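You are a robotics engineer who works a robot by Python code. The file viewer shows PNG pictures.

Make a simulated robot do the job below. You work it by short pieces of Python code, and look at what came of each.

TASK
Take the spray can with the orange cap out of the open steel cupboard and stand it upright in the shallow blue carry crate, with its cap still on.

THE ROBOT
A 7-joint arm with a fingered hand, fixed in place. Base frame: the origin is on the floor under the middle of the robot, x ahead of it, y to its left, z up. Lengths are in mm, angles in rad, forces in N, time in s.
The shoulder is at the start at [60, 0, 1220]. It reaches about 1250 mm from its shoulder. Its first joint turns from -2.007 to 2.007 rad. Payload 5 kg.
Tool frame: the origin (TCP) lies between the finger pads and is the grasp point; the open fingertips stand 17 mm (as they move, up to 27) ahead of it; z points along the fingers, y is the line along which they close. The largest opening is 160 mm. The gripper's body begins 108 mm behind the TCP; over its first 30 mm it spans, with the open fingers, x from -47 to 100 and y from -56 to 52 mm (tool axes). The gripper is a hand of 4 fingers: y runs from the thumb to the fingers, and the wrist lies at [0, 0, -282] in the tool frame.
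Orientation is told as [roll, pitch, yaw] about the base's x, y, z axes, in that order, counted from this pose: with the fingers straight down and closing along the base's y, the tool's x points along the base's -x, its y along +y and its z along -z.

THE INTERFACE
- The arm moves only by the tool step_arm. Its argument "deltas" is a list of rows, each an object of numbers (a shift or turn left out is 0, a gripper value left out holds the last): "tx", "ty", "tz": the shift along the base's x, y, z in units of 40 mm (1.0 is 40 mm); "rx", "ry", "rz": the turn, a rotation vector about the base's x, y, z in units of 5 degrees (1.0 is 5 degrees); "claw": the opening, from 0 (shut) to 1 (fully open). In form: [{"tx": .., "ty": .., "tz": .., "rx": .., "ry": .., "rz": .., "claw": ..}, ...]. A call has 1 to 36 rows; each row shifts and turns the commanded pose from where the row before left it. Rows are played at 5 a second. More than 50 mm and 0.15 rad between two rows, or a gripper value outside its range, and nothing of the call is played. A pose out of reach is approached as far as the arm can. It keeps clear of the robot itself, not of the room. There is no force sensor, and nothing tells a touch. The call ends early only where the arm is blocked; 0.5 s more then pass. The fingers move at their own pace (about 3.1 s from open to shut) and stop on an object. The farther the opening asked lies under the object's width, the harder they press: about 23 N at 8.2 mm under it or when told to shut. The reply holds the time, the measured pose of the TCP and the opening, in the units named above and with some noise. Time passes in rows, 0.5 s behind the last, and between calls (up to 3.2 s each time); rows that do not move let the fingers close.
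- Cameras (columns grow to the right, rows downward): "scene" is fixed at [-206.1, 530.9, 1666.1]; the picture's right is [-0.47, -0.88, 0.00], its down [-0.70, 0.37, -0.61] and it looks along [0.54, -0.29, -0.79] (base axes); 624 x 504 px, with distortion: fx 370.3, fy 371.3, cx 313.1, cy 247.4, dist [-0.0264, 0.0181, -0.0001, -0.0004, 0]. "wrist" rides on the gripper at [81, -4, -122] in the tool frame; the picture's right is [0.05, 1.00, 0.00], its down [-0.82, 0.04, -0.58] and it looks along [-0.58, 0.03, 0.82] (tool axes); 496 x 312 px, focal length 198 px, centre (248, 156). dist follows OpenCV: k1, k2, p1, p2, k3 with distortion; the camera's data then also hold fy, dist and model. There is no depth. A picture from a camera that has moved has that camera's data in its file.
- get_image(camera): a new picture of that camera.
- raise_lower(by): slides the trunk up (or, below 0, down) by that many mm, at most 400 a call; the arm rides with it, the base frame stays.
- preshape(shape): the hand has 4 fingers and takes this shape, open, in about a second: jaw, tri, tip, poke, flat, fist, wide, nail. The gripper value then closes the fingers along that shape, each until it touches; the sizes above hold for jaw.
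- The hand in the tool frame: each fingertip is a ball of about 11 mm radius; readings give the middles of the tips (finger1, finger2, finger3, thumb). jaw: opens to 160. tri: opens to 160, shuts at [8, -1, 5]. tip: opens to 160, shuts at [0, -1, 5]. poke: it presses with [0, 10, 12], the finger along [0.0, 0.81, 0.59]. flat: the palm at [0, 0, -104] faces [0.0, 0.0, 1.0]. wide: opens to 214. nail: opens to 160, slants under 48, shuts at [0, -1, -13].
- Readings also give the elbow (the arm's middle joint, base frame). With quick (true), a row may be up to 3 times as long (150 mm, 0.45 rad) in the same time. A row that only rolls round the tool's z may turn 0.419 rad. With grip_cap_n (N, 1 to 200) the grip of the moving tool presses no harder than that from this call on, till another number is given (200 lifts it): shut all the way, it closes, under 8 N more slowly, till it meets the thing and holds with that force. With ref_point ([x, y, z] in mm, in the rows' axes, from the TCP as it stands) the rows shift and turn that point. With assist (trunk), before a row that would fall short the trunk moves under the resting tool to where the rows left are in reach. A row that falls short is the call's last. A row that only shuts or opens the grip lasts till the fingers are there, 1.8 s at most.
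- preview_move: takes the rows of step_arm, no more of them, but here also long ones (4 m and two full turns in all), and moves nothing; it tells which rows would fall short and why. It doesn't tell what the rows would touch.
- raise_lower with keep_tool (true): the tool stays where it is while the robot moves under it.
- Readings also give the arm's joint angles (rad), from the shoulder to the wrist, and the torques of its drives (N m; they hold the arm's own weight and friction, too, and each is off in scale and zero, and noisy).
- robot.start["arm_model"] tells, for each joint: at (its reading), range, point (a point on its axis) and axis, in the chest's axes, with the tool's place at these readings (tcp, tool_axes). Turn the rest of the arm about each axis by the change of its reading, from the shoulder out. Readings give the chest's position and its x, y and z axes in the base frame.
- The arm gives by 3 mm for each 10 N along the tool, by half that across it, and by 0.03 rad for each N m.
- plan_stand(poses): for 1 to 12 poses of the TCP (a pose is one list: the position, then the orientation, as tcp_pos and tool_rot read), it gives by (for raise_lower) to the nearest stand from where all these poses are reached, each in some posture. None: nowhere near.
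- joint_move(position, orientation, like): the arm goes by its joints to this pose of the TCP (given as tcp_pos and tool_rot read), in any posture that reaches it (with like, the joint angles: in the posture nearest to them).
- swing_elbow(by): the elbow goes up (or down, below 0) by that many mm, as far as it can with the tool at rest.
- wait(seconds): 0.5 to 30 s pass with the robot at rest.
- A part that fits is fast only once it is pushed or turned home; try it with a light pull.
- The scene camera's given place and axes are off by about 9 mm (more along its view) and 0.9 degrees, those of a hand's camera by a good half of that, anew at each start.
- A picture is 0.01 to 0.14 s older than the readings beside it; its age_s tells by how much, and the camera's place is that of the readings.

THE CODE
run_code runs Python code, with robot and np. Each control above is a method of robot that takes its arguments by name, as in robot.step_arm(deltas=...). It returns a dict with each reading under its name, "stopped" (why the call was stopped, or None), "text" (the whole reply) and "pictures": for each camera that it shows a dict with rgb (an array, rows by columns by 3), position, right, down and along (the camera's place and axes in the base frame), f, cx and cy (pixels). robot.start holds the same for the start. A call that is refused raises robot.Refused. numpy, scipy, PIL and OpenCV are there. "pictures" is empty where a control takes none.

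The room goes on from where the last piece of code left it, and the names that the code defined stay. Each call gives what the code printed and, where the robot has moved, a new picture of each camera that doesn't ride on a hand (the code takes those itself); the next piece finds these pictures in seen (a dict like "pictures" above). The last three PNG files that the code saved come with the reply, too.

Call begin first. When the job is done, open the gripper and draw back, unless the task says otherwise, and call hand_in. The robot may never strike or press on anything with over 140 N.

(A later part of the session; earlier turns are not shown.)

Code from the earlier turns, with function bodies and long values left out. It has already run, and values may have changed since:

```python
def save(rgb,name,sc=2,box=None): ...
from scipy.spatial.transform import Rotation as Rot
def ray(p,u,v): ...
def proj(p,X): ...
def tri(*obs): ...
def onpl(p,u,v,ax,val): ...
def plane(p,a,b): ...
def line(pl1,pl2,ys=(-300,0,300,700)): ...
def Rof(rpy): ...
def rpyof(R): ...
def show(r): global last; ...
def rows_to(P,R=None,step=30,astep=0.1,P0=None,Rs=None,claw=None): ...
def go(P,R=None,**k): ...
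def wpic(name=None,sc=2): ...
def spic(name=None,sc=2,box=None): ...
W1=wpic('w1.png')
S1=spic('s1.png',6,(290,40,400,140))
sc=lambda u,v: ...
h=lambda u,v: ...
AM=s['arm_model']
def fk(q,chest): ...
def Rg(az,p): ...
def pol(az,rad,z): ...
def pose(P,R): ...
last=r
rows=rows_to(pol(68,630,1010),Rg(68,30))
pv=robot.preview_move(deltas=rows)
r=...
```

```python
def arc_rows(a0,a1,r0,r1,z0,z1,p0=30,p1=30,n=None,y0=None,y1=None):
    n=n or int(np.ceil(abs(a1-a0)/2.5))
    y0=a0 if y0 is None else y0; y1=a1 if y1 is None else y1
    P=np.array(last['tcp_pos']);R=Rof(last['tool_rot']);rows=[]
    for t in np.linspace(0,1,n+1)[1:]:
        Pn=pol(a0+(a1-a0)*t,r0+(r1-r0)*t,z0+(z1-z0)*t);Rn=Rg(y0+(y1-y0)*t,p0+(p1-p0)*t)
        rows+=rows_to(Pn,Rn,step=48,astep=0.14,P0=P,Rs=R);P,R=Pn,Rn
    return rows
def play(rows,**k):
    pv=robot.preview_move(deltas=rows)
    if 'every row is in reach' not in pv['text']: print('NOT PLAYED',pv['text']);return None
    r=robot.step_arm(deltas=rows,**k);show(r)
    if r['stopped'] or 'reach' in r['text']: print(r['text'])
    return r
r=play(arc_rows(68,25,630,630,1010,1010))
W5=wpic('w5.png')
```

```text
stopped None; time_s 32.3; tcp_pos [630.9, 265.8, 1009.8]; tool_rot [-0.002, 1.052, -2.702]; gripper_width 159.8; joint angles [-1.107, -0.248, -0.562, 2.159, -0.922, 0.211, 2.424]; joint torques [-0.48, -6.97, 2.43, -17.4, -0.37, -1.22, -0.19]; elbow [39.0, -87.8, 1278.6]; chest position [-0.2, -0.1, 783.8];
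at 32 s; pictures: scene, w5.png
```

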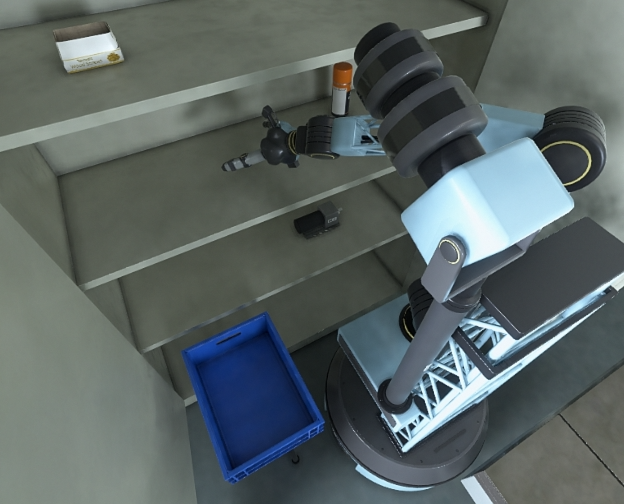

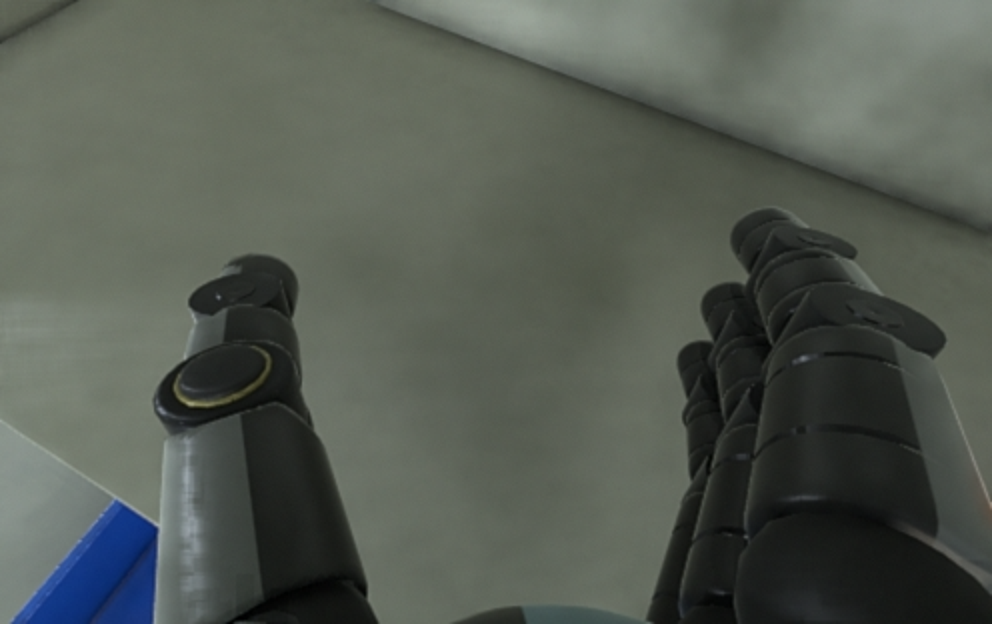

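```python
r=play(arc_rows(25,3,630,635,1010,1010))
W6=wpic('w6.png')
r=play(arc_rows(3,-10,635,640,1010,1010))
W7=wpic('w7.png')
```

```text
NOT PLAYED would fall short: row 9 (row 9: the arm would meet the robot's body; short by 12.0 mm and 0.017 rad; the last pose is in reach with the trunk moved by 50.0 mm; with assist the robot looks for a place from which the rows are in reach)
fingertips at the last pose, as now bent (base frame): [[719.0, -56.0, 1033.0], [704.0, -57.0, 1007.0], [689.0, -58.0, 981.0], [693.0, 125.0, 1007.0]]
NOT PLAYED would fall short: row 3, 4, 5, 6, 7, 8, 9, 10, 11 (row 3: the arm would meet the robot's body; short by 8.0 mm and 0.017 rad; another posture of the arm reaches the last pose; with assist the robot looks for a place from which the rows are in reach)
fingertips at the last pose, as now bent (base frame): [[694.0, -204.0, 1033.0], [679.0, -201.0, 1007.0], [665.0, -199.0, 981.0], [710.0, -22.0, 1007.0]]
at 32 s; pictures: scene, w6.png, w7.png
```

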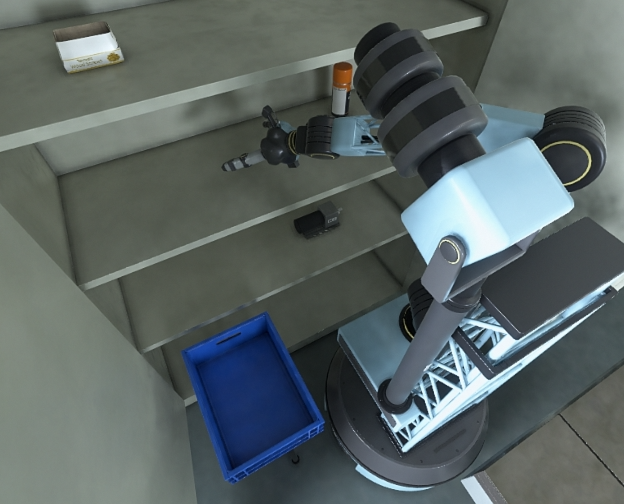

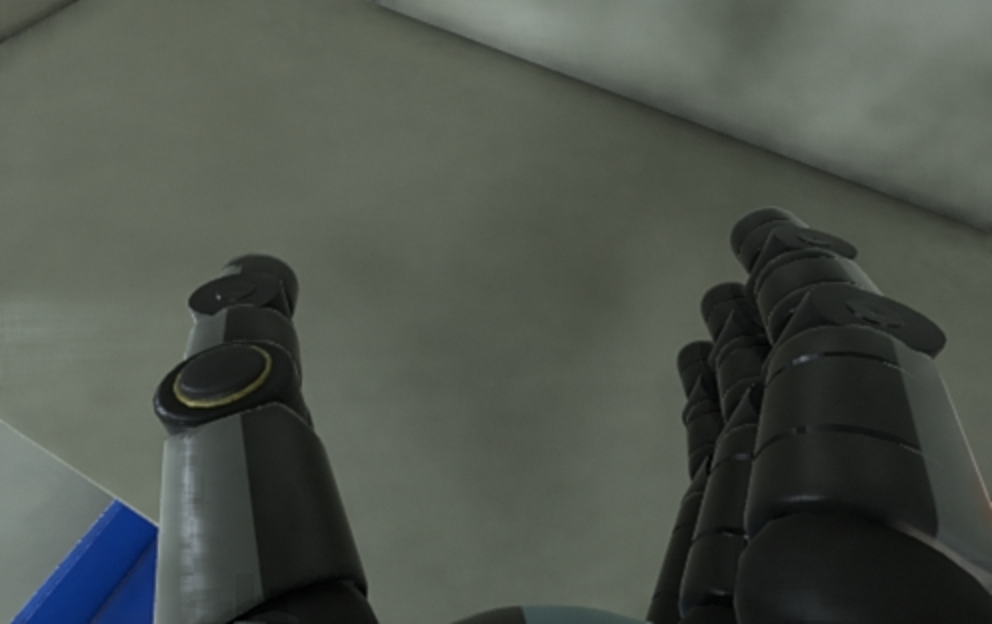

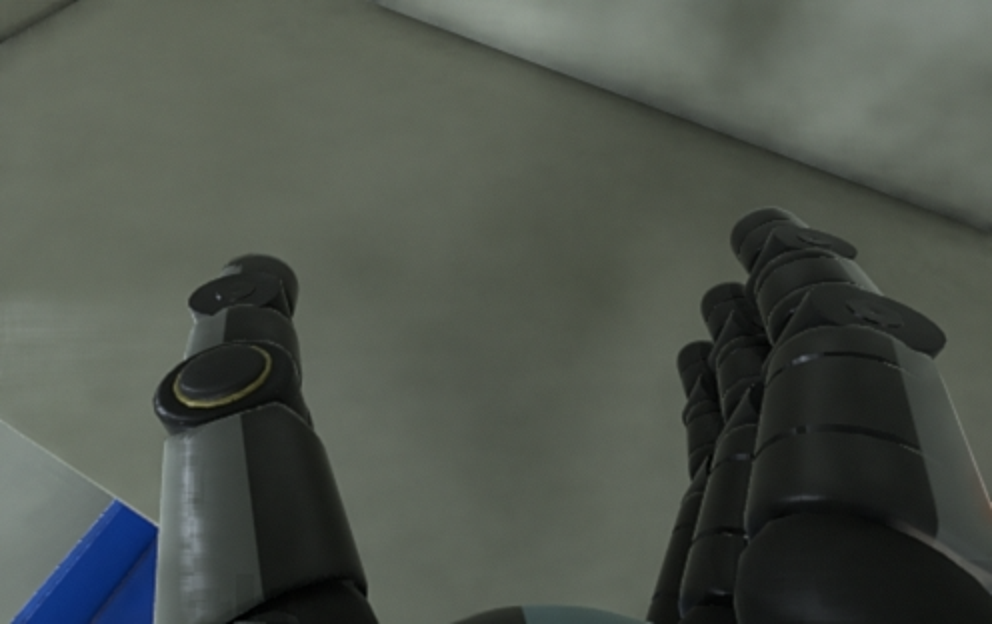

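```python
for (rr,zz) in [(660,1000),(675,1000),(690,1000),(660,985)]:
    rows=arc_rows(25,-10,630,rr,1010,zz)
    print(rr,zz,robot.preview_move(deltas=rows)['text'].split('\n')[0])
```

```text
660 1000 would fall short: row 14 (row 14: the arm would meet the robot's body; short by 15.0 mm and 0.017 rad; another posture of the arm reaches the last pose; with assist the robot looks for a place from which the rows are in reach)
675 1000 every row is in reach
690 1000 every row is in reach
660 985 every row is in reach
at 32 s; pictures: scene
```

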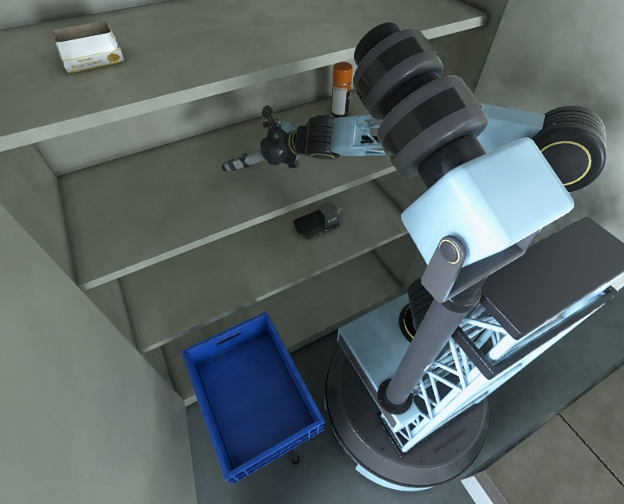

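```python
r=robot.raise_lower(by=40,keep_tool=True); show(r)
r=play(arc_rows(25,3,630,655,1010,1005))
W6=wpic('w6.png')
```

```text
stopped None; time_s 32.9; tcp_pos [630.4, 265.7, 1009.1]; tool_rot [0.004, 1.053, -2.702]; gripper_width 159.8; joint angles [-1.086, -0.243, -0.548, 2.162, -0.923, 0.204, 2.429]; joint torques [-0.76, -7.19, 2.51, -17.28, -0.27, -1.11, -0.21]; elbow [39.3, -85.6, 1277.9]; chest position [-0.6, 0.7, 786.7]; 
stopped None; time_s 35.2; tcp_pos [715.8, 32.7, 1003.9]; tool_rot [-0.009, 1.044, -3.095]; gripper_width 159.8; joint angles [-1.094, -0.251, -0.894, 2.119, -1.126, 0.257, 2.597]; joint torques [-0.47, -2.65, 4.78, -16.39, -0.52, -1.01, -0.18]; elbow [46.7, -102.1, 1278.5]; chest position [-1.6, 0.4, 787.5];
at 35 s; pictures: scene, w6.png
```

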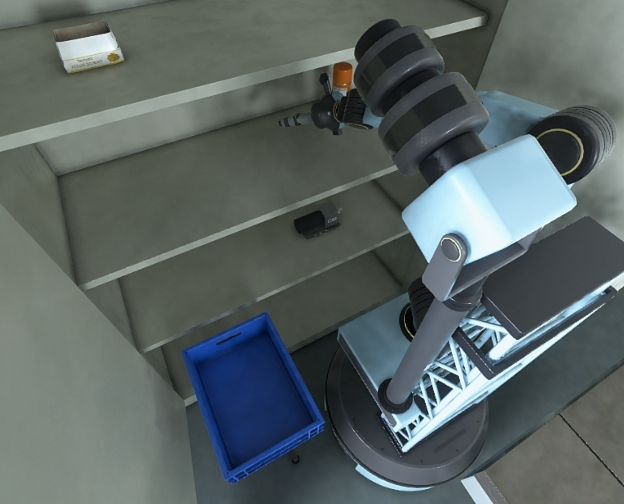

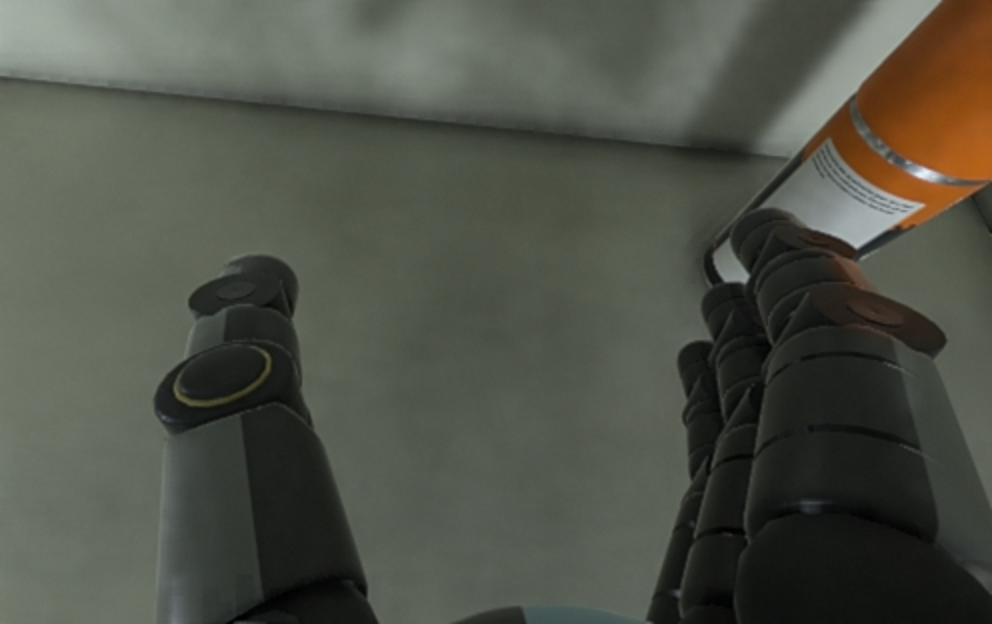

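```python
from scipy.optimize import least_squares
def fitcyl(obs,x0=(830,-140,32),fixr=None):
    R=[ray(p,*uv) for p,uv in obs]
    def res(x):
        rr=fixr or x[2]
        return [abs((x[0]-o[0])*d[1]-(x[1]-o[1])*d[0])/np.hypot(d[0],d[1])-rr for o,d in R]
    o=least_squares(res,x0);return o.x,o.fun
a8=lambda u,v:(180+u/8-.5,200+v/8-.5)
obs1=[(W1,a8(238,175)),(W1,a8(410,200)),(W1,a8(183,490)),(W1,a8(386,490))]
obs6=[(W6,h(852,97)),(W6,h(715,240)),(W6,h(985,185)),(W6,h(875,252))]
obsS=[(S1,sc(258,260)),(S1,sc(367,262)),(S1,sc(247,435)),(S1,sc(352,440))]
print(fitcyl(obs1+obs6));print(fitcyl(obs1+obs6+obsS))
```

```text
(array([ 806.1, -142.3,   31.6]), array([ 0.5,  0.2, -0.5, -0.2, -0.7,  0.7,  0. , -0. ]))
(array([ 813.6, -138.2,   31.8]), array([  5.7,  -4.5,   4.7,  -4.9,  -8.9,  -7.5,   8.4,   8.3,  11. ,
       -12.5,  13.2, -12.8]))
at 35 s; pictures: none, as the robot has not moved
```

```python
r=play(arc_rows(3,-10.8,655,658,1004,992,n=8))
W7=wpic('w7.png')
```

```text
NOT PLAYED would fall short: row 8 (row 8: the arm would meet the robot's body; short by 20.0 mm and 0.035 rad; another posture of the arm reaches the last pose; with assist the robot looks for a place from which the rows are in reach)
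fingertips at the last pose, as now bent (base frame): [[708.0, -214.0, 1016.0], [693.0, -212.0, 990.0], [679.0, -209.0, 964.0], [726.0, -33.0, 990.0]]
at 35 s; pictures: scene, w7.png
```

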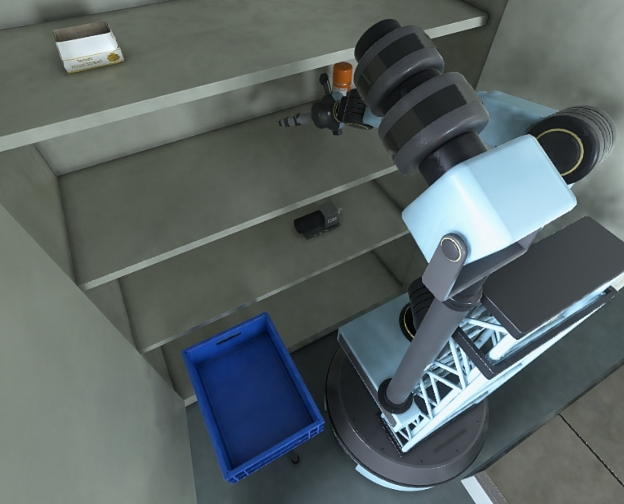

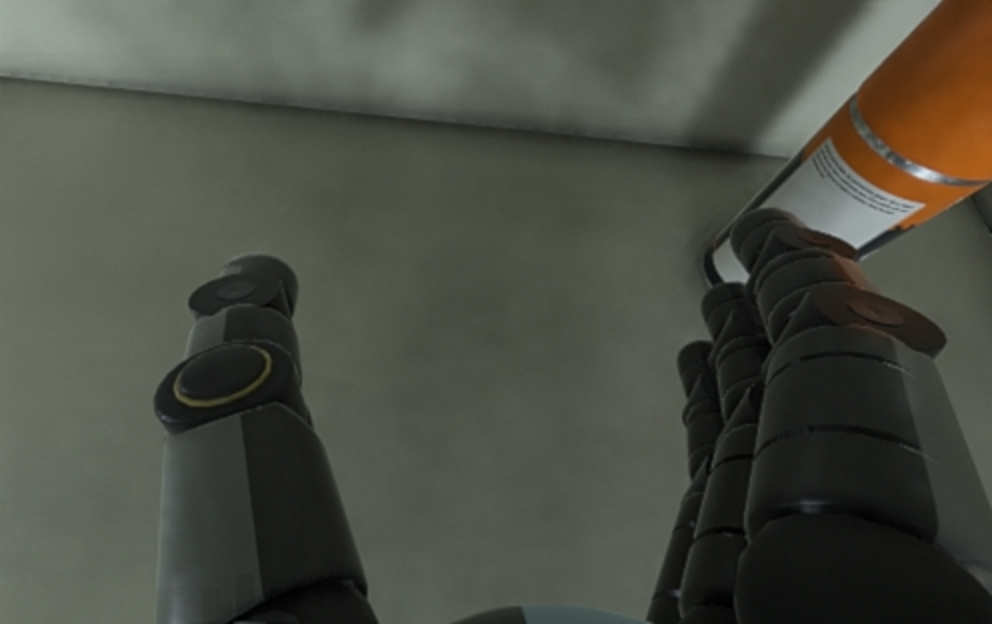

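```python
play(rows_to(pol(3,655,985),Rg(3,30)))
r=robot.raise_lower(by=40); show(r)
play(rows_to(pol(3,655,995),Rg(3,30)))
r=play(arc_rows(3,-10.8,655,658,995,992,n=8))
W7=wpic('w7.png')
```

```text
stopped None; time_s 36.4; tcp_pos [713.1, 34.4, 986.2]; tool_rot [0.012, 1.048, -3.075]; gripper_width 159.8; joint angles [-1.1, -0.237, -0.904, 2.154, -1.306, 0.237, 2.777]; joint torques [-1.21, -3.49, 3.36, -16.97, -0.47, -0.56, -0.2]; elbow [46.2, -98.8, 1279.5]; chest position [-1.6, 0.5, 787.2]; 
stopped None; time_s 37.5; tcp_pos [713.0, 34.8, 1025.5]; tool_rot [0.014, 1.045, -3.074]; gripper_width 159.8; joint angles [-1.091, -0.232, -0.895, 2.155, -1.297, 0.234, 2.772]; joint torques [0.41, -4.08, 3.45, -16.73, -0.55, -0.6, -0.15]; elbow [47.8, -95.8, 1318.6]; chest position [-0.6, 0.5, 828.6]; 
NOT PLAYED would fall short: row 2 (row 2: the arm would meet the robot's body; short by 8.0 mm and 0.0 rad; another posture of the arm reaches the last pose; with assist the robot looks for a place from which the rows are in reach)
fingertips at the last pose, as now bent (base frame): [[739.0, -54.0, 1019.0], [724.0, -55.0, 993.0], [709.0, -56.0, 967.0], [713.0, 127.0, 994.0]]
NOT PLAYED would fall short: row 1, 5 (row 1: joint 7 at its end (1 is at the shoulder); short by 12.0 mm and 0.017 rad; another posture of the arm reaches the last pose; with assist the robot looks for a place from which the rows are in reach)
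fingertips at the last pose, as now bent (base frame): [[709.0, -215.0, 1016.0], [694.0, -212.0, 990.0], [679.0, -209.0, 963.0], [727.0, -33.0, 991.0]]
at 38 s; pictures: scene, w7.png
```

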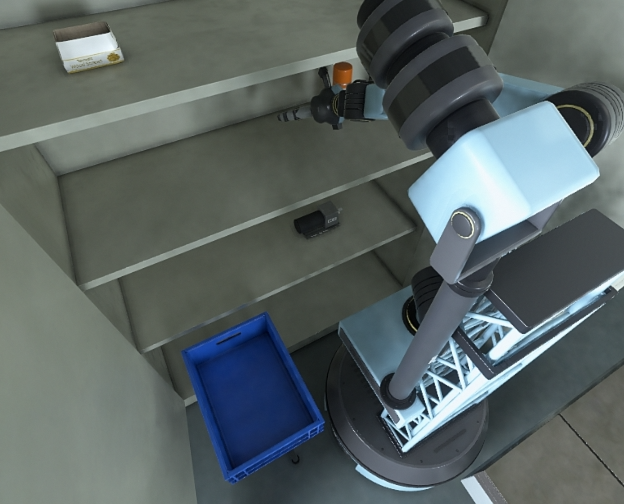

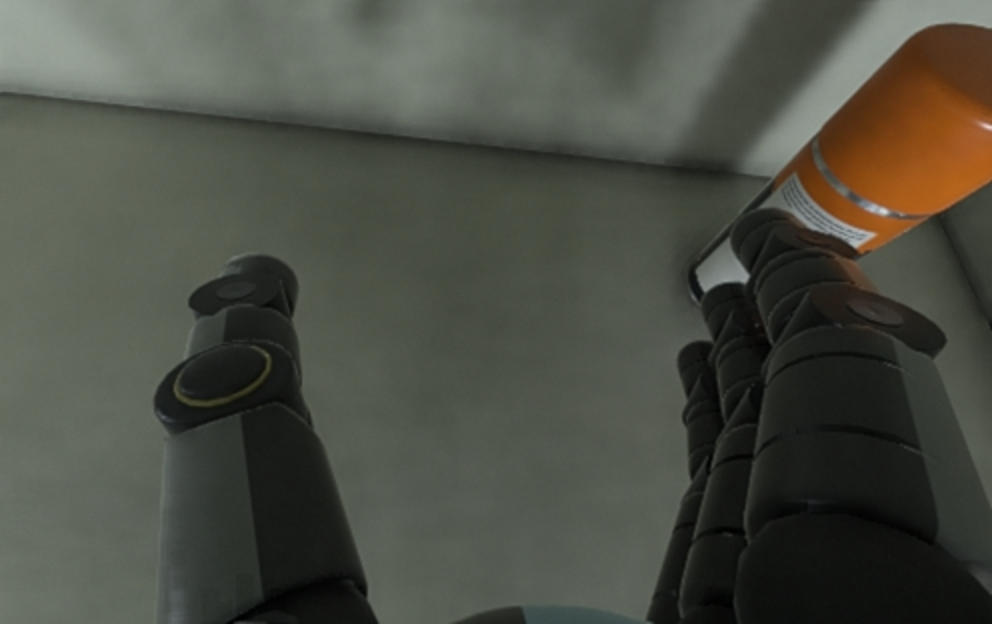

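```python
r=robot.swing_elbow(by=15); show(r); print(r['text'])
```

```text
stopped None; time_s 38.0; tcp_pos [713.0, 34.7, 1026.0]; tool_rot [0.013, 1.047, -3.074]; gripper_width 159.8; joint angles [-1.091, -0.234, -0.895, 2.154, -1.297, 0.234, 2.772]; joint torques [-0.11, -3.53, 3.51, -16.74, -0.52, -0.63, -0.13]; elbow [48.4, -92.8, 1320.3]; chest position [-0.6, 0.5, 828.5]; 
time_s: 38.0
tcp_pos: [713.0, 34.7, 1026.0]
tool_rot: [0.013, 1.047, -3.074]
gripper_width: 159.8
shape: jaw
fingertips: [[29.9, 89.1, 5.5], [-0.2, 90.0, 5.7], [-29.7, 90.1, 6.7], [0.4, -92.2, 3.5]]
joint angles: [-1.091, -0.234, -0.895, 2.154, -1.297, 0.234, 2.772]
joint torques: [-0.11, -3.53, 3.51, -16.74, -0.52, -0.63, -0.13]
elbow: [48.4, -92.8, 1320.3]
trunk travel left (down, up): [-183.0, 807.0]
chest position: [-0.6, 0.5, 828.5]
chest axes: [[1.0, 0.0, 0.0], [0.0, 1.0, -0.0001], [0.0, 0.0001, 1.0]]
at 38 s; pictures: scene
```

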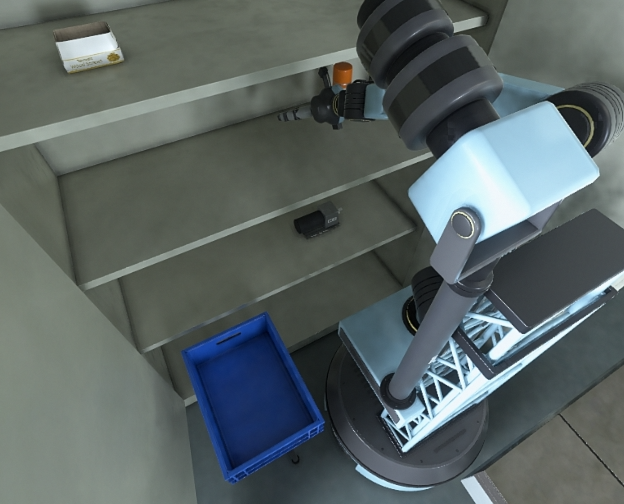

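```python
np.set_printoptions(precision=3,suppress=True)
rng=np.array(AM['range'])
def ik(P,R,q0,chest,fix=None):
    q0=np.array(q0,float)
    def res(q):
        p,Rr,_=fk(q,chest)
        e=list((p-P)/100)+list(Rot.from_matrix(Rr@R.T).as_rotvec()*3)+list(1e-3*(q-q0))
        if fix: e+=[3*(q[i]-v) for i,v in fix.items()]
        return e
    o=least_squares(res,np.clip(q0,rng[:,0]+1e-3,rng[:,1]-1e-3),bounds=(rng[:,0],rng[:,1]));return o.x,o.cost
ch=np.array(last['chest position']);q=np.array(last['joint angles']);P=np.array(last['tcp_pos']);R=Rof(last['tool_rot'])
print(fk(q,ch)[0],P)
qs=[q]
for j1 in (-0.8,-0.5,-0.2,0.0,0.2):
    qq,c=ik(P,R,qs[-1],ch,{0:j1});qs.append(qq);print(qq,c,fk(qq,ch)[2][3])
for t in np.linspace(0,1,7):
    print(t,fk(q+(qs[4]-q)*t,ch)[0]-P)
```

```text
[ 712.392   36.643 1027.111] [ 713.    34.7 1026. ]
[-0.8   -0.173 -0.667  2.154 -1.084  0.147  2.594] 1.1269860733375989e-07 [  41.867  -56.095 1326.094]
[-0.5   -0.145 -0.405  2.154 -0.769  0.099  2.303] 1.7255645559274048e-07 [  38.761  -30.342 1328.226]
[-0.2   -0.133 -0.134  2.154 -0.288  0.075  1.842] 3.0376525142689535e-07 [  37.073  -10.109 1328.987]
[-0.    -0.132  0.047  2.154  0.109  0.073  1.457] 1.893445465812911e-07 [  36.359    2.368 1329.06 ]
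[ 0.2   -0.136  0.229  2.154  0.483  0.081  1.096] 1.7192286703751609e-07 [  35.886   15.084 1328.825]
0.0 [-0.608  1.943  1.111]
0.16666666666666666 [-9.169  2.932  4.97 ]
0.3333333333333333 [-14.029   5.572   7.127]
0.5 [-15.111   8.091   7.667]
0.6666666666666666 [-12.69    8.862   6.648]
0.8333333333333333 [-7.362  6.509  4.096]
1.0 [0. 0. 0.]
at 38 s; pictures: none, as the robot has not moved
```

```python
r=play(arc_rows(3,22,655,650,1026,1035,n=8))
if r:
    ch=np.array(last['chest position']);q=np.array(last['joint angles']);P=np.array(last['tcp_pos']);R=Rof(last['tool_rot'])
    qq,c=ik(P,R,q,ch,{0:q[0]+0.3});print(qq,c)
    try:
        r=robot.joint_move(position=list(map(float,P)),orientation=list(last['tool_rot']),like=list(map(float,qq)));show(r)
    except robot.Refused as e: print('refused',e)
```

```text
stopped None; time_s 40.1; tcp_pos [662.8, 244.7, 1033.8]; tool_rot [0.006, 1.045, -2.76]; gripper_width 159.8; joint angles [-1.166, -0.195, -0.675, 2.149, -1.1, 0.192, 2.616]; joint torques [-0.4, -7.84, 1.93, -16.97, -0.23, -0.96, -0.19]; elbow [60.4, -68.0, 1325.6]; chest position [-0.5, 0.5, 828.8]; 
[-0.866 -0.16  -0.424  2.148 -0.806  0.133  2.348] 1.5776758481661183e-07
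refused it found no way there; nothing moved
at 40 s; pictures: scene
```

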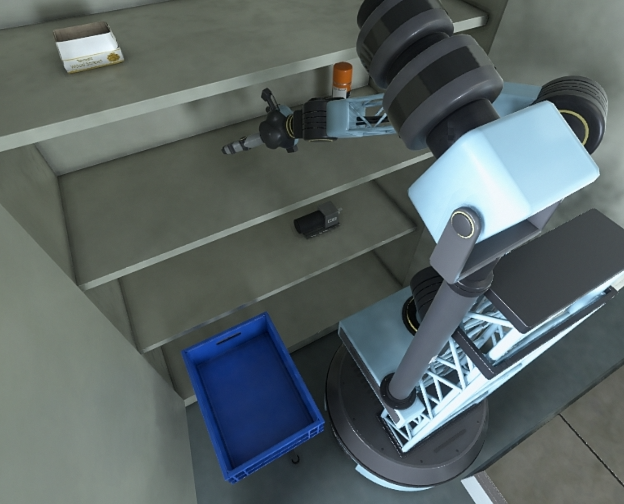

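```python
def path(wps,step=30):
    P=np.array(last['tcp_pos']);R=Rof(last['tool_rot']);rows=[]
    for Pn,Rn in wps:
        rows+=rows_to(Pn,Rn,step=step,astep=0.08,P0=P,Rs=R);P,R=np.array(Pn,float),Rn
    return rows
for yaw in (-5,0,5):
  for z in (990,1005):
    wps=[([705,30,1015],Rg(10,30)),([705,-142-101*np.tan(np.radians(yaw)),z],Rg(yaw,30)),([806,-142,985],Rg(yaw,30))]
    rows=path(wps)
    print(yaw,z,len(rows),robot.preview_move(deltas=rows)['text'].split('\n')[0])
```

```text
-5 990 18 every row is in reach
-5 1005 18 would fall short: row 12, 13, 14 (row 12: the arm would meet the robot's body; short by 8.0 mm and 0.017 rad; another posture of the arm reaches the last pose; with assist the robot looks for a place from which the rows are in reach)
0 990 18 every row is in reach
0 1005 18 would fall short: row 12, 13, 14 (row 12: the arm would meet the robot's body; short by 25.0 mm and 0.017 rad; another posture of the arm reaches the last pose; with assist the robot looks for a place from which the rows are in reach)
5 990 19 every row is in reach
5 1005 19 would fall short: row 12, 13, 14, 15 (row 12: the arm would meet the robot's body; short by 16.0 mm and 0.0 rad; another posture of the arm reaches the last pose; with assist the robot looks for a place from which the rows are in reach)
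at 40 s; pictures: scene
```

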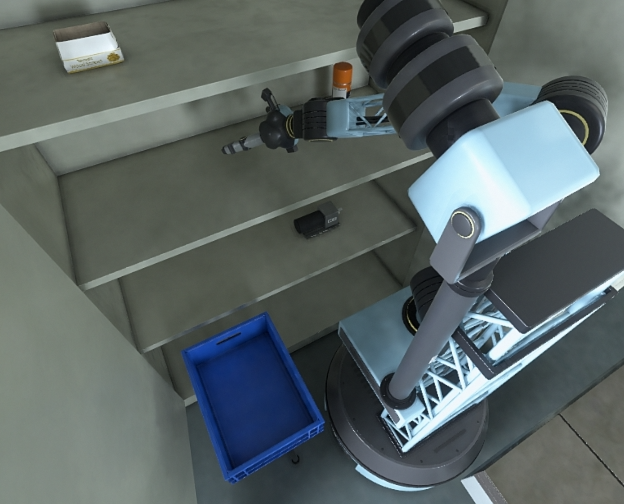

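```python
np.set_printoptions(precision=1,suppress=True)
r=play(path([([705,30,1010],Rg(10,30)),([706,-142,988],Rg(0,30))],step=22))
W8=wpic('w8.png')
```

```text
stopped None; time_s 44.3; tcp_pos [704.7, -140.7, 988.0]; tool_rot [-0.016, 1.049, 3.132]; gripper_width 159.8; joint angles [-1.114, -0.319, -1.251, 2.182, -0.986, 0.047, 2.239]; joint torques [0.37, 2.32, 4.17, -15.67, 0.02, -1.39, -0.12]; elbow [35.3, -148.0, 1306.1]; chest position [-0.5, 0.9, 828.1];
at 44 s; pictures: scene, w8.png
```

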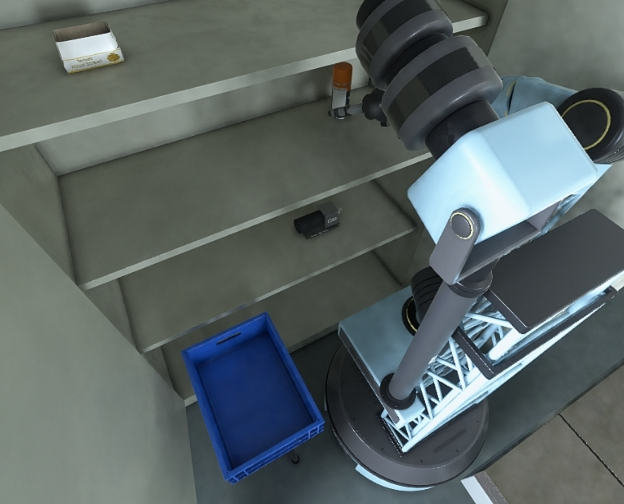

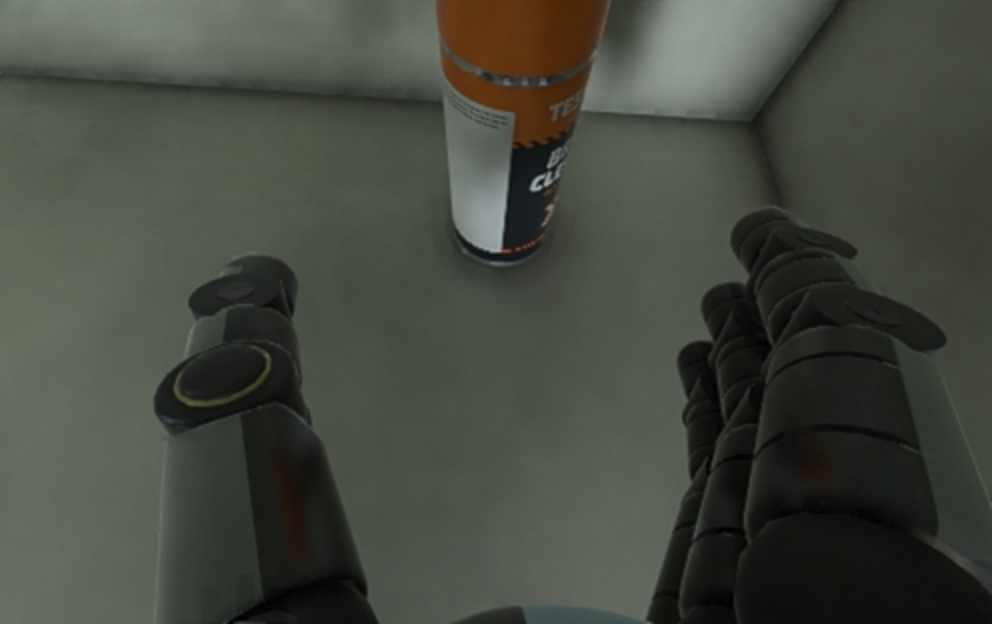

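```python
obs8=[(W8,h(440,45)),(W8,h(453,225)),(W8,h(600,48)),(W8,h(555,228))]
obs7=[(W7,h(813,138)),(W7,h(695,265)),(W7,h(930,216)),(W7,h(905,42))]
for o in (obs8+obs6,obs8+obs7,obs8+obs6+obs7+obs1): print(fitcyl(o))
cx,cy,cr=fitcyl(obs8+obs6+obs7)[0]
def oncyl(p,uv,c=None,rr=None):
    o,d=ray(p,*uv);c=np.array([cx,cy]) if c is None else c;rr=rr or cr
    a=d[:2]@d[:2];b=(o[:2]-c)@d[:2];cc=(o[:2]-c)@(o[:2]-c)-rr*rr
    t=(-b-np.sqrt(max(b*b-a*cc,0)))/a;return o+t*d
print('base',oncyl(W8,h(500,266)),'seam',oncyl(W8,h(520,82)),oncyl(W6,h(900,163)),oncyl(W7,h(855,200)))
print('W1 base',oncyl(W1,a8(325,115)),'seam',oncyl(W1,a8(280,465)),'top',oncyl(W1,a8(262,637)))
print('back wall',onpl(W8,*h(300,93),2,900),onpl(W8,*h(752,121),2,900))
save(W8['rgb'],'a.png',5,(190,0,330,150))
```

```text
(array([ 809.7, -146.5,   33. ]), array([-0.5,  1.7, -0.2,  1.5, -1.2,  0.2, -0.7, -0.8]))
(array([ 807.3, -146.4,   32.5]), array([-0.4,  1.7, -0.2,  1.6,  0.2, -1.3, -1.6, -0. ]))
(array([ 806.9, -144.4,   31.9]), array([-1.9,  0.3,  2.2,  3.9,  0. ,  1.4, -0.7, -0.8, -0.5, -2. , -0.2,
       -0.7, -1.7,  1.9, -2.7,  1.5]))
base [ 776.3 -144.8  900.1] seam [ 776.2 -146.5 1026.7] [ 784.8 -124.5 1022.8] [ 783.7 -125.7 1023.9]
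W1 base [ 776.5 -142.4  899.7] seam [ 776.6 -141.6 1027.6] top [ 776.8 -140.2 1074.8]
back wall [931.1  21.7 900. ] [ 927.1 -348.7  900. ]
at 44 s; pictures: a.png
```

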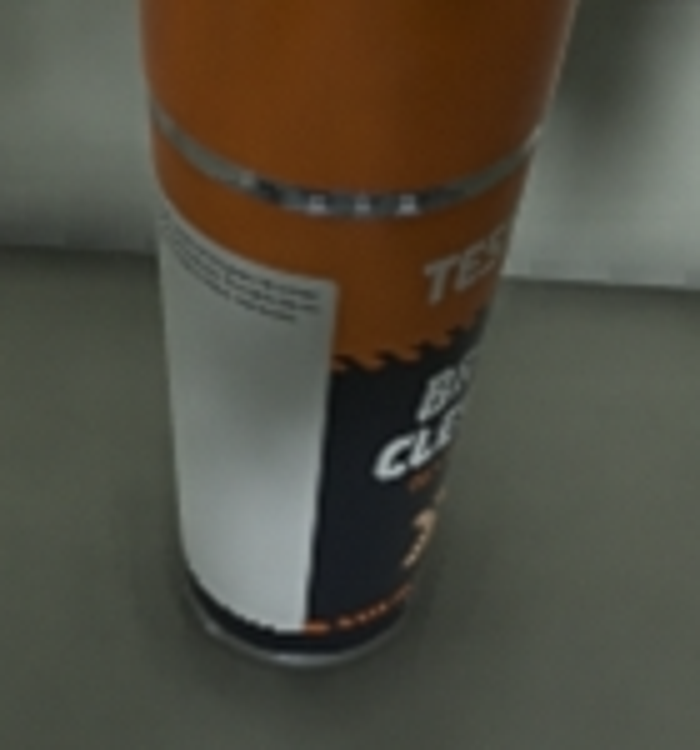

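```python
rows=path([([730,-146,979],Rg(0,30))],step=12)
for x in rows: x['claw']=105/160
r=play(rows+[{}]*3); print(r['fingertips'])
W9=wpic('w9.png')
r=play(path([([803,-146,979],Rg(0,30))],step=12)); print(r['fingertips'])
W10=wpic('w10.png')
```

```text
stopped None; time_s 46.0; tcp_pos [730.5, -147.6, 980.8]; tool_rot [0.001, 1.048, -3.14]; gripper_width 105.9; joint angles [-1.286, -0.286, -1.435, 2.138, -0.969, 0.024, 2.222]; joint torques [-0.43, 6.82, 5.23, -15.45, -0.07, -1.6, -0.14]; elbow [66.0, -141.6, 1308.4]; chest position [-0.6, 0.4, 828.1]; 
[[30.3, 62.8, 5.8], [0.9, 63.6, 5.7], [-30.3, 62.6, 6.3], [0.0, -68.1, 4.3]]
stopped None; time_s 47.9; tcp_pos [804.1, -147.0, 976.7]; tool_rot [-0.001, 1.045, -3.139]; gripper_width 104.8; joint angles [-1.794, -0.291, -1.909, 1.99, -0.939, 0.033, 2.208]; joint torques [-0.97, 15.34, 5.43, -15.7, 0.05, -1.6, -0.12]; elbow [135.7, -144.2, 1301.7]; chest position [-0.6, 0.4, 828.1]; 
[[30.3, 62.8, 5.8], [0.9, 63.6, 5.7], [-30.3, 62.6, 6.3], [-0.4, -64.6, 3.9]]
at 48 s; pictures: scene, w9.png, w10.png
```

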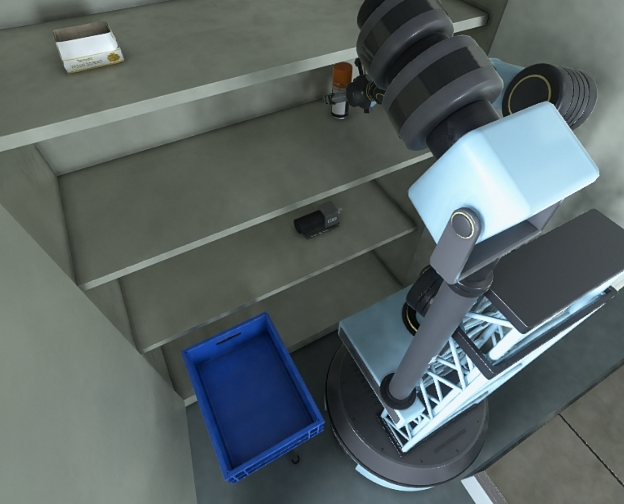

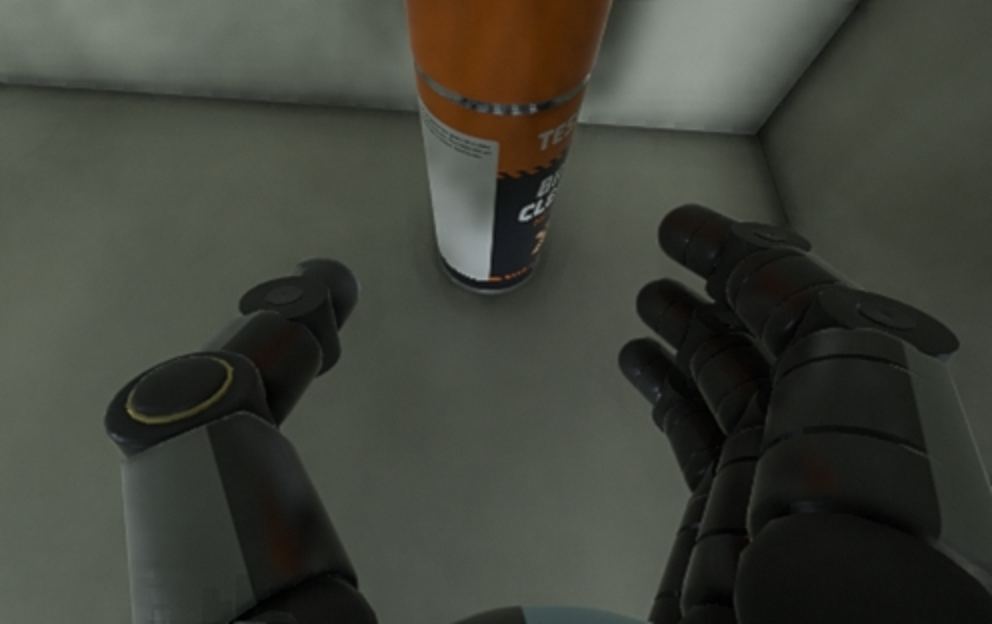

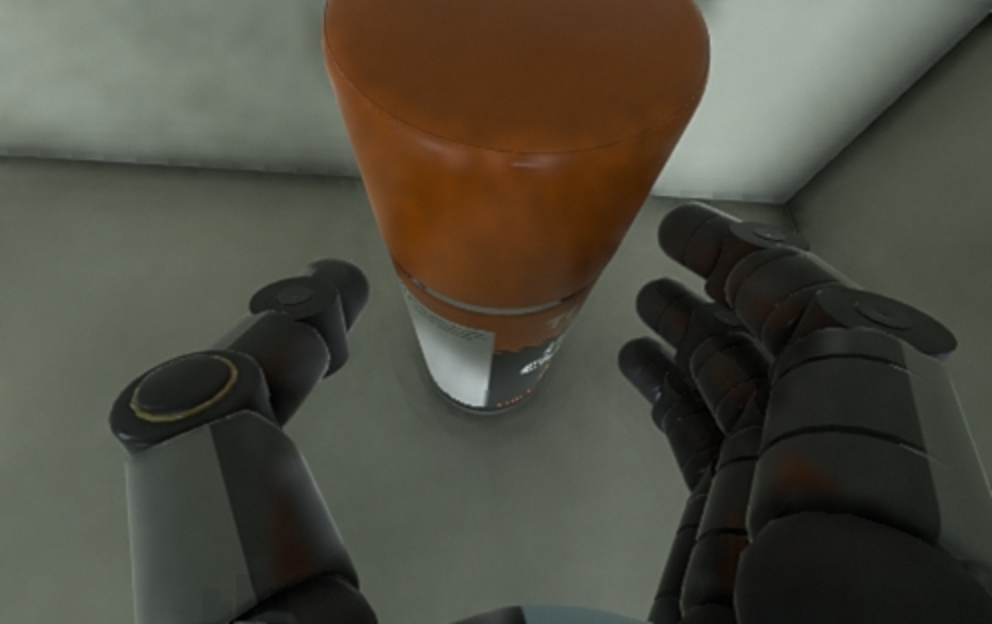

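```python
obs10=[(W10,h(330,75)),(W10,h(395,262)),(W10,h(425,368)),(W10,h(704,85)),(W10,h(600,280)),(W10,h(553,365))]
obs9=[(W9,h(414,66)),(W9,h(436,245)),(W9,h(594,72)),(W9,h(546,250))]
print(fitcyl(obs10+obs9+obs8)); print(fitcyl(obs10,fixr=32.5)); print(fitcyl(obs10+obs6+obs7))
R=Rof(last['tool_rot']);P=np.array(last['tcp_pos'])
for t in last['fingertips']:
    X=P+R@np.array(t);print(X,proj(W10,X)*2)
```

```text
(array([ 809.5, -145.2,   33.6]), array([ 0.1,  0.3,  3.8, -2.4, -1.5, -1. , -2. ,  0.7,  0.8,  1.3, -2.4,
       -0.2,  0.3,  2.1]))
(array([ 807.2, -143.4,   32. ]), array([-1.3, -1.1,  2.3, -0.8,  0.1,  0.6]))
(array([ 805.8, -143.2,   31.5]), array([-1.1, -0.9,  2.5, -0.3,  0.5,  1. ,  0.3,  1.7, -0.6, -0.7, -0.2,
       -1.7, -0.1, -0.4]))
[ 824.5 -209.7 1000. ] [[688.1 220.6]]
[ 809.7 -210.6  974.6] [[665.3 292.4]]
[ 794.6 -209.6  947.3] [[641.4 352. ]]
[807.  -82.4 974.4] [[331.9 283.3]]
at 48 s; pictures: none, as the robot has not moved
```

```python
r=robot.step_arm(deltas=[{'tx':1/40,'ty':1.7/40,'tz':1.5/40,'claw':85/160},{},{'claw':76/160},{},{}]);show(r)
r=robot.step_arm(deltas=[{'claw':0.0},{},{}],grip_cap_n=7);show(r);print(r['fingertips'])
W11=wpic('w11.png')
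r=robot.step_arm(deltas=[{'claw':0.0},{},{},{}],grip_cap_n=200);show(r);print(r['text'])
W12=wpic('w12.png')
```

```text
stopped None; time_s 50.1; tcp_pos [804.7, -144.2, 979.3]; tool_rot [0.001, 1.046, -3.141]; gripper_width 75.2; joint angles [-1.798, -0.29, -1.908, 1.988, -0.937, 0.037, 2.208]; joint torques [-0.76, 15.31, 5.73, -15.65, -0.05, -1.52, -0.14]; elbow [136.6, -146.2, 1301.3]; chest position [-0.6, 0.4, 828.1]; 
stopped None; time_s 51.8; tcp_pos [804.9, -144.2, 979.0]; tool_rot [0.001, 1.046, -3.138]; gripper_width 60.3; joint angles [-1.798, -0.291, -1.908, 1.986, -0.937, 0.038, 2.208]; joint torques [0.2, 14.75, 5.44, -15.96, -0.22, -1.35, -0.15]; elbow [135.1, -143.9, 1298.9]; chest position [-0.5, 0.4, 828.1]; 
[[30.6, 34.2, 6.5], [-0.3, 39.5, 5.6], [-30.3, 35.6, 5.9], [-0.3, -47.1, 4.1]]
stopped None; time_s 52.7; tcp_pos [804.9, -144.5, 979.0]; tool_rot [0.003, 1.046, -3.138]; gripper_width 58.2; joint angles [-1.796, -0.293, -1.906, 1.986, -0.937, 0.04, 2.206]; joint torques [0.22, 14.68, 5.58, -15.91, -0.06, -1.44, -0.16]; elbow [135.1, -143.9, 1298.9]; chest position [-0.5, 0.4, 828.1]; 
time_s: 52.7
tcp_pos: [804.9, -144.5, 979.0]
tool_rot: [0.003, 1.046, -3.138]
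gripper_width: 58.2
shape: jaw
fingertips: [[30.3, 34.0, 5.7], [0.4, 38.3, 5.7], [-30.0, 34.6, 6.3], [-0.1, -46.0, 4.0]]
joint angles: [-1.796, -0.293, -1.906, 1.986, -0.937, 0.04, 2.206]
joint torques: [0.22, 14.68, 5.58, -15.91, -0.06, -1.44, -0.16]
elbow: [135.1, -143.9, 1298.9]
joints allow a turn about the tool's z of: [4.538, -6.283]
trunk travel left (down, up): [-183.0, 807.0]
chest position: [-0.5, 0.4, 828.1]
chest axes: [[1.0, 0.0, -0.0001], [0.0, 1.0, 0.0], [0.0001, 0.0, 1.0]]
at 53 s; pictures: scene, w11.png, w12.png
```

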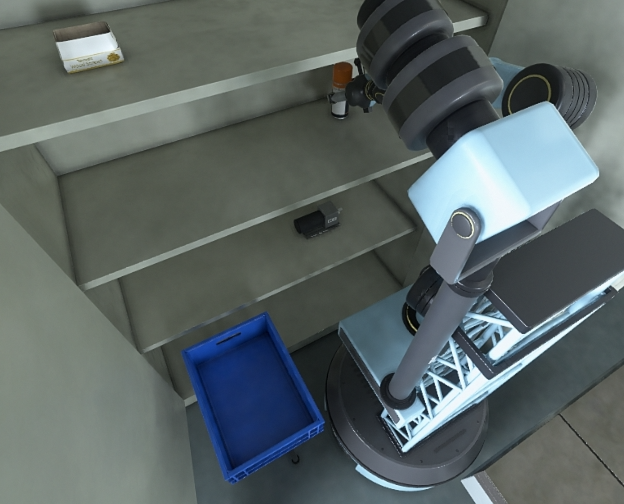

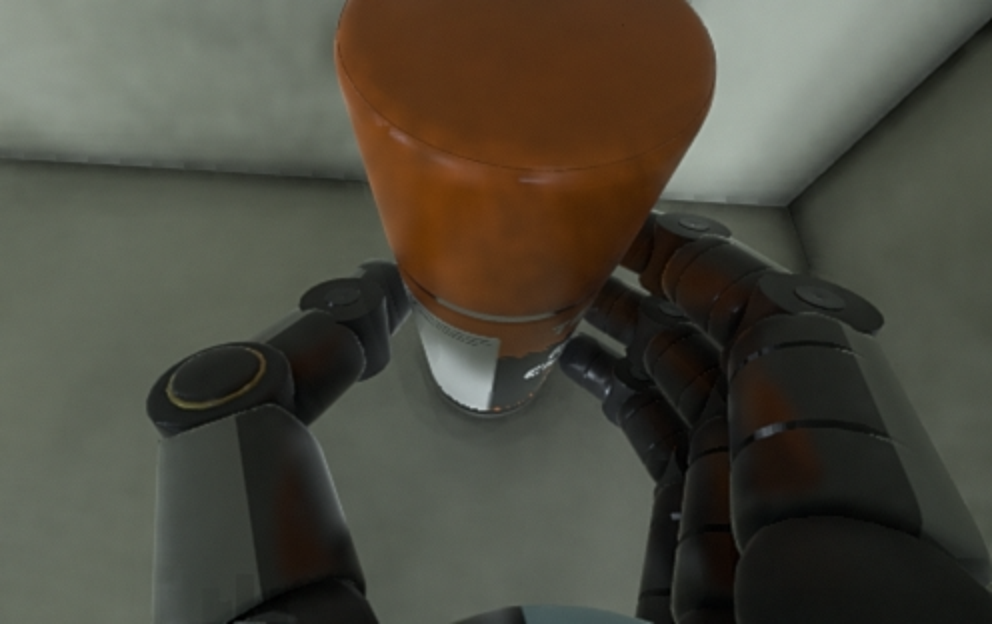

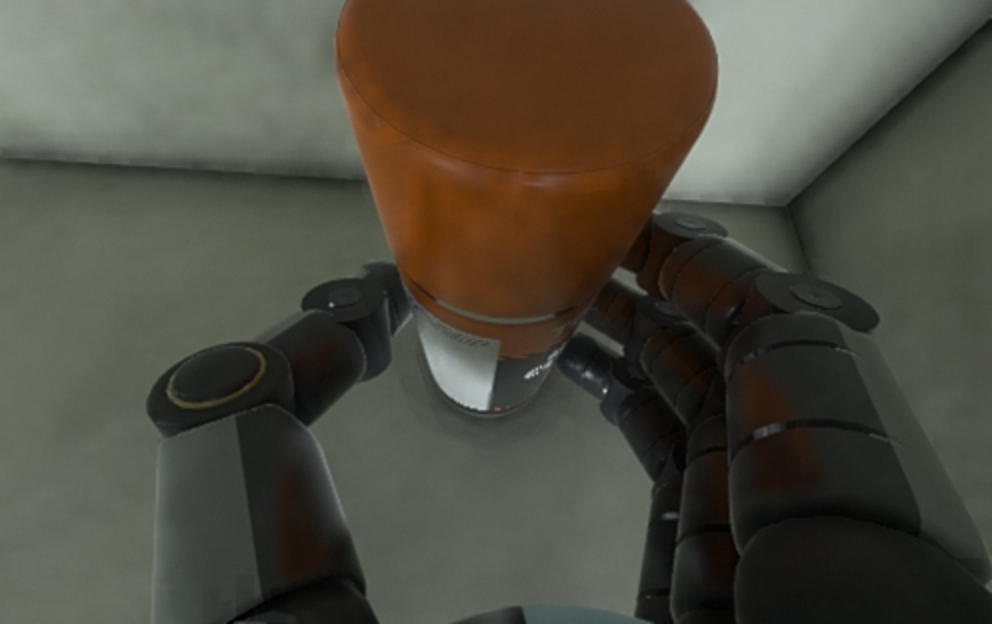

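```python
Pg=np.array(last['tcp_pos']);Rgr=Rof(last['tool_rot'])
r=play([{'tz':5/40}]*5+[{}]*2);print(r['fingertips'])
W13=wpic('w13.png'); S3=spic('s3.png',6,(290,40,400,140))
```

```text
stopped None; time_s 54.3; tcp_pos [803.4, -144.0, 1003.5]; tool_rot [0.001, 1.046, -3.138]; gripper_width 58.2; joint angles [-1.71, -0.312, -1.789, 1.955, -0.794, 0.105, 2.053]; joint torques [-0.72, 14.88, 5.94, -18.01, -0.23, -2.47, -0.06]; elbow [124.9, -153.9, 1301.9]; chest position [-0.4, 0.5, 828.6]; 
[[30.3, 34.0, 5.7], [0.4, 38.3, 5.7], [-30.0, 34.6, 6.3], [-0.1, -46.0, 4.0]]
at 54 s; pictures: scene, w13.png, s3.png
```

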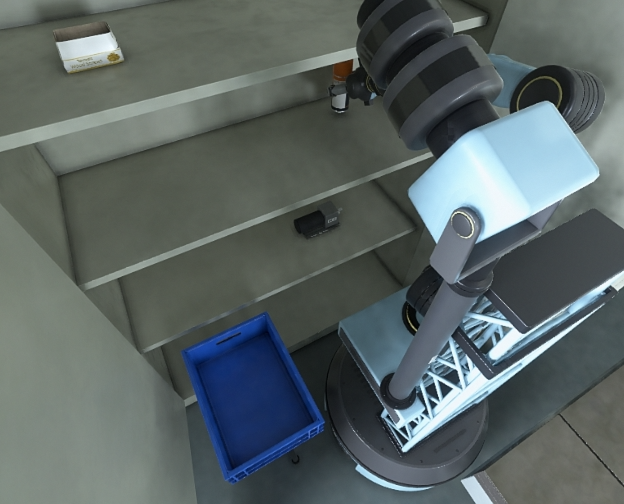

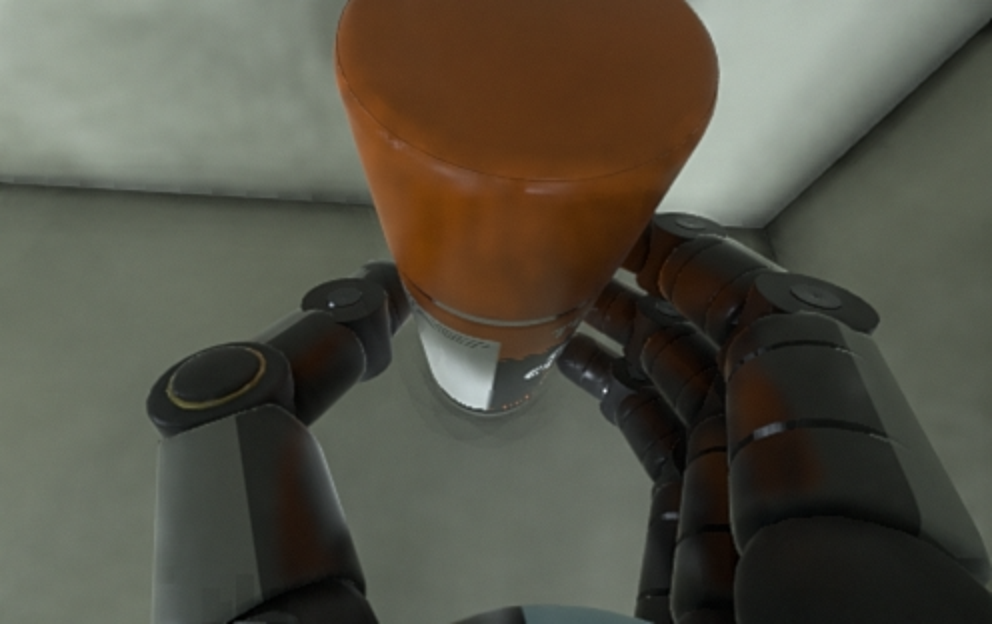

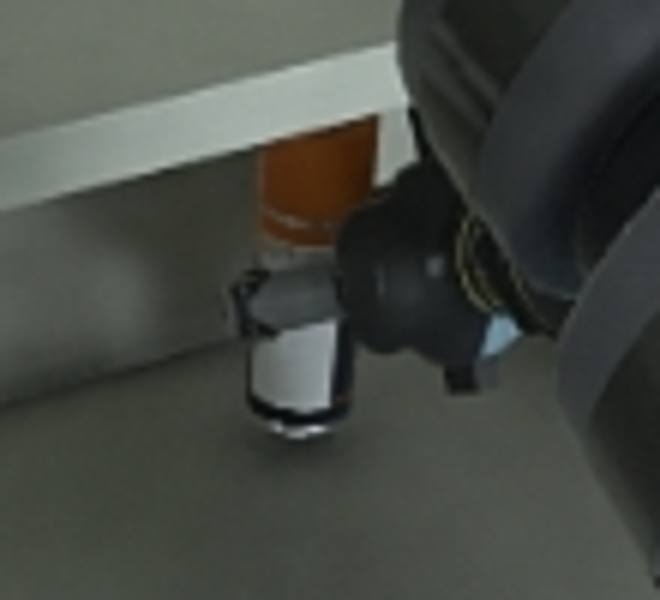

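```python
r=play(arc_rows(-11,25,757,680,1004,1015,n=24,y0=0,y1=32)+[{}])
if r: print(r['fingertips'])
W14=wpic('w14.png')
```

```text
stopped None; time_s 59.7; tcp_pos [677.5, 286.9, 1015.1]; tool_rot [0.007, 1.05, -2.584]; gripper_width 58.4; joint angles [-1.663, -0.197, -1.166, 2.115, -0.716, 0.073, 2.101]; joint torques [-0.64, -1.81, 4.04, -18.7, -0.16, -2.29, -0.16]; elbow [106.1, -77.6, 1321.8]; chest position [-0.4, 0.5, 828.6]; 
[[30.3, 34.0, 5.7], [0.4, 38.3, 5.7], [-30.0, 34.6, 6.3], [-0.1, -46.0, 4.0]]
at 60 s; pictures: scene, w14.png
```

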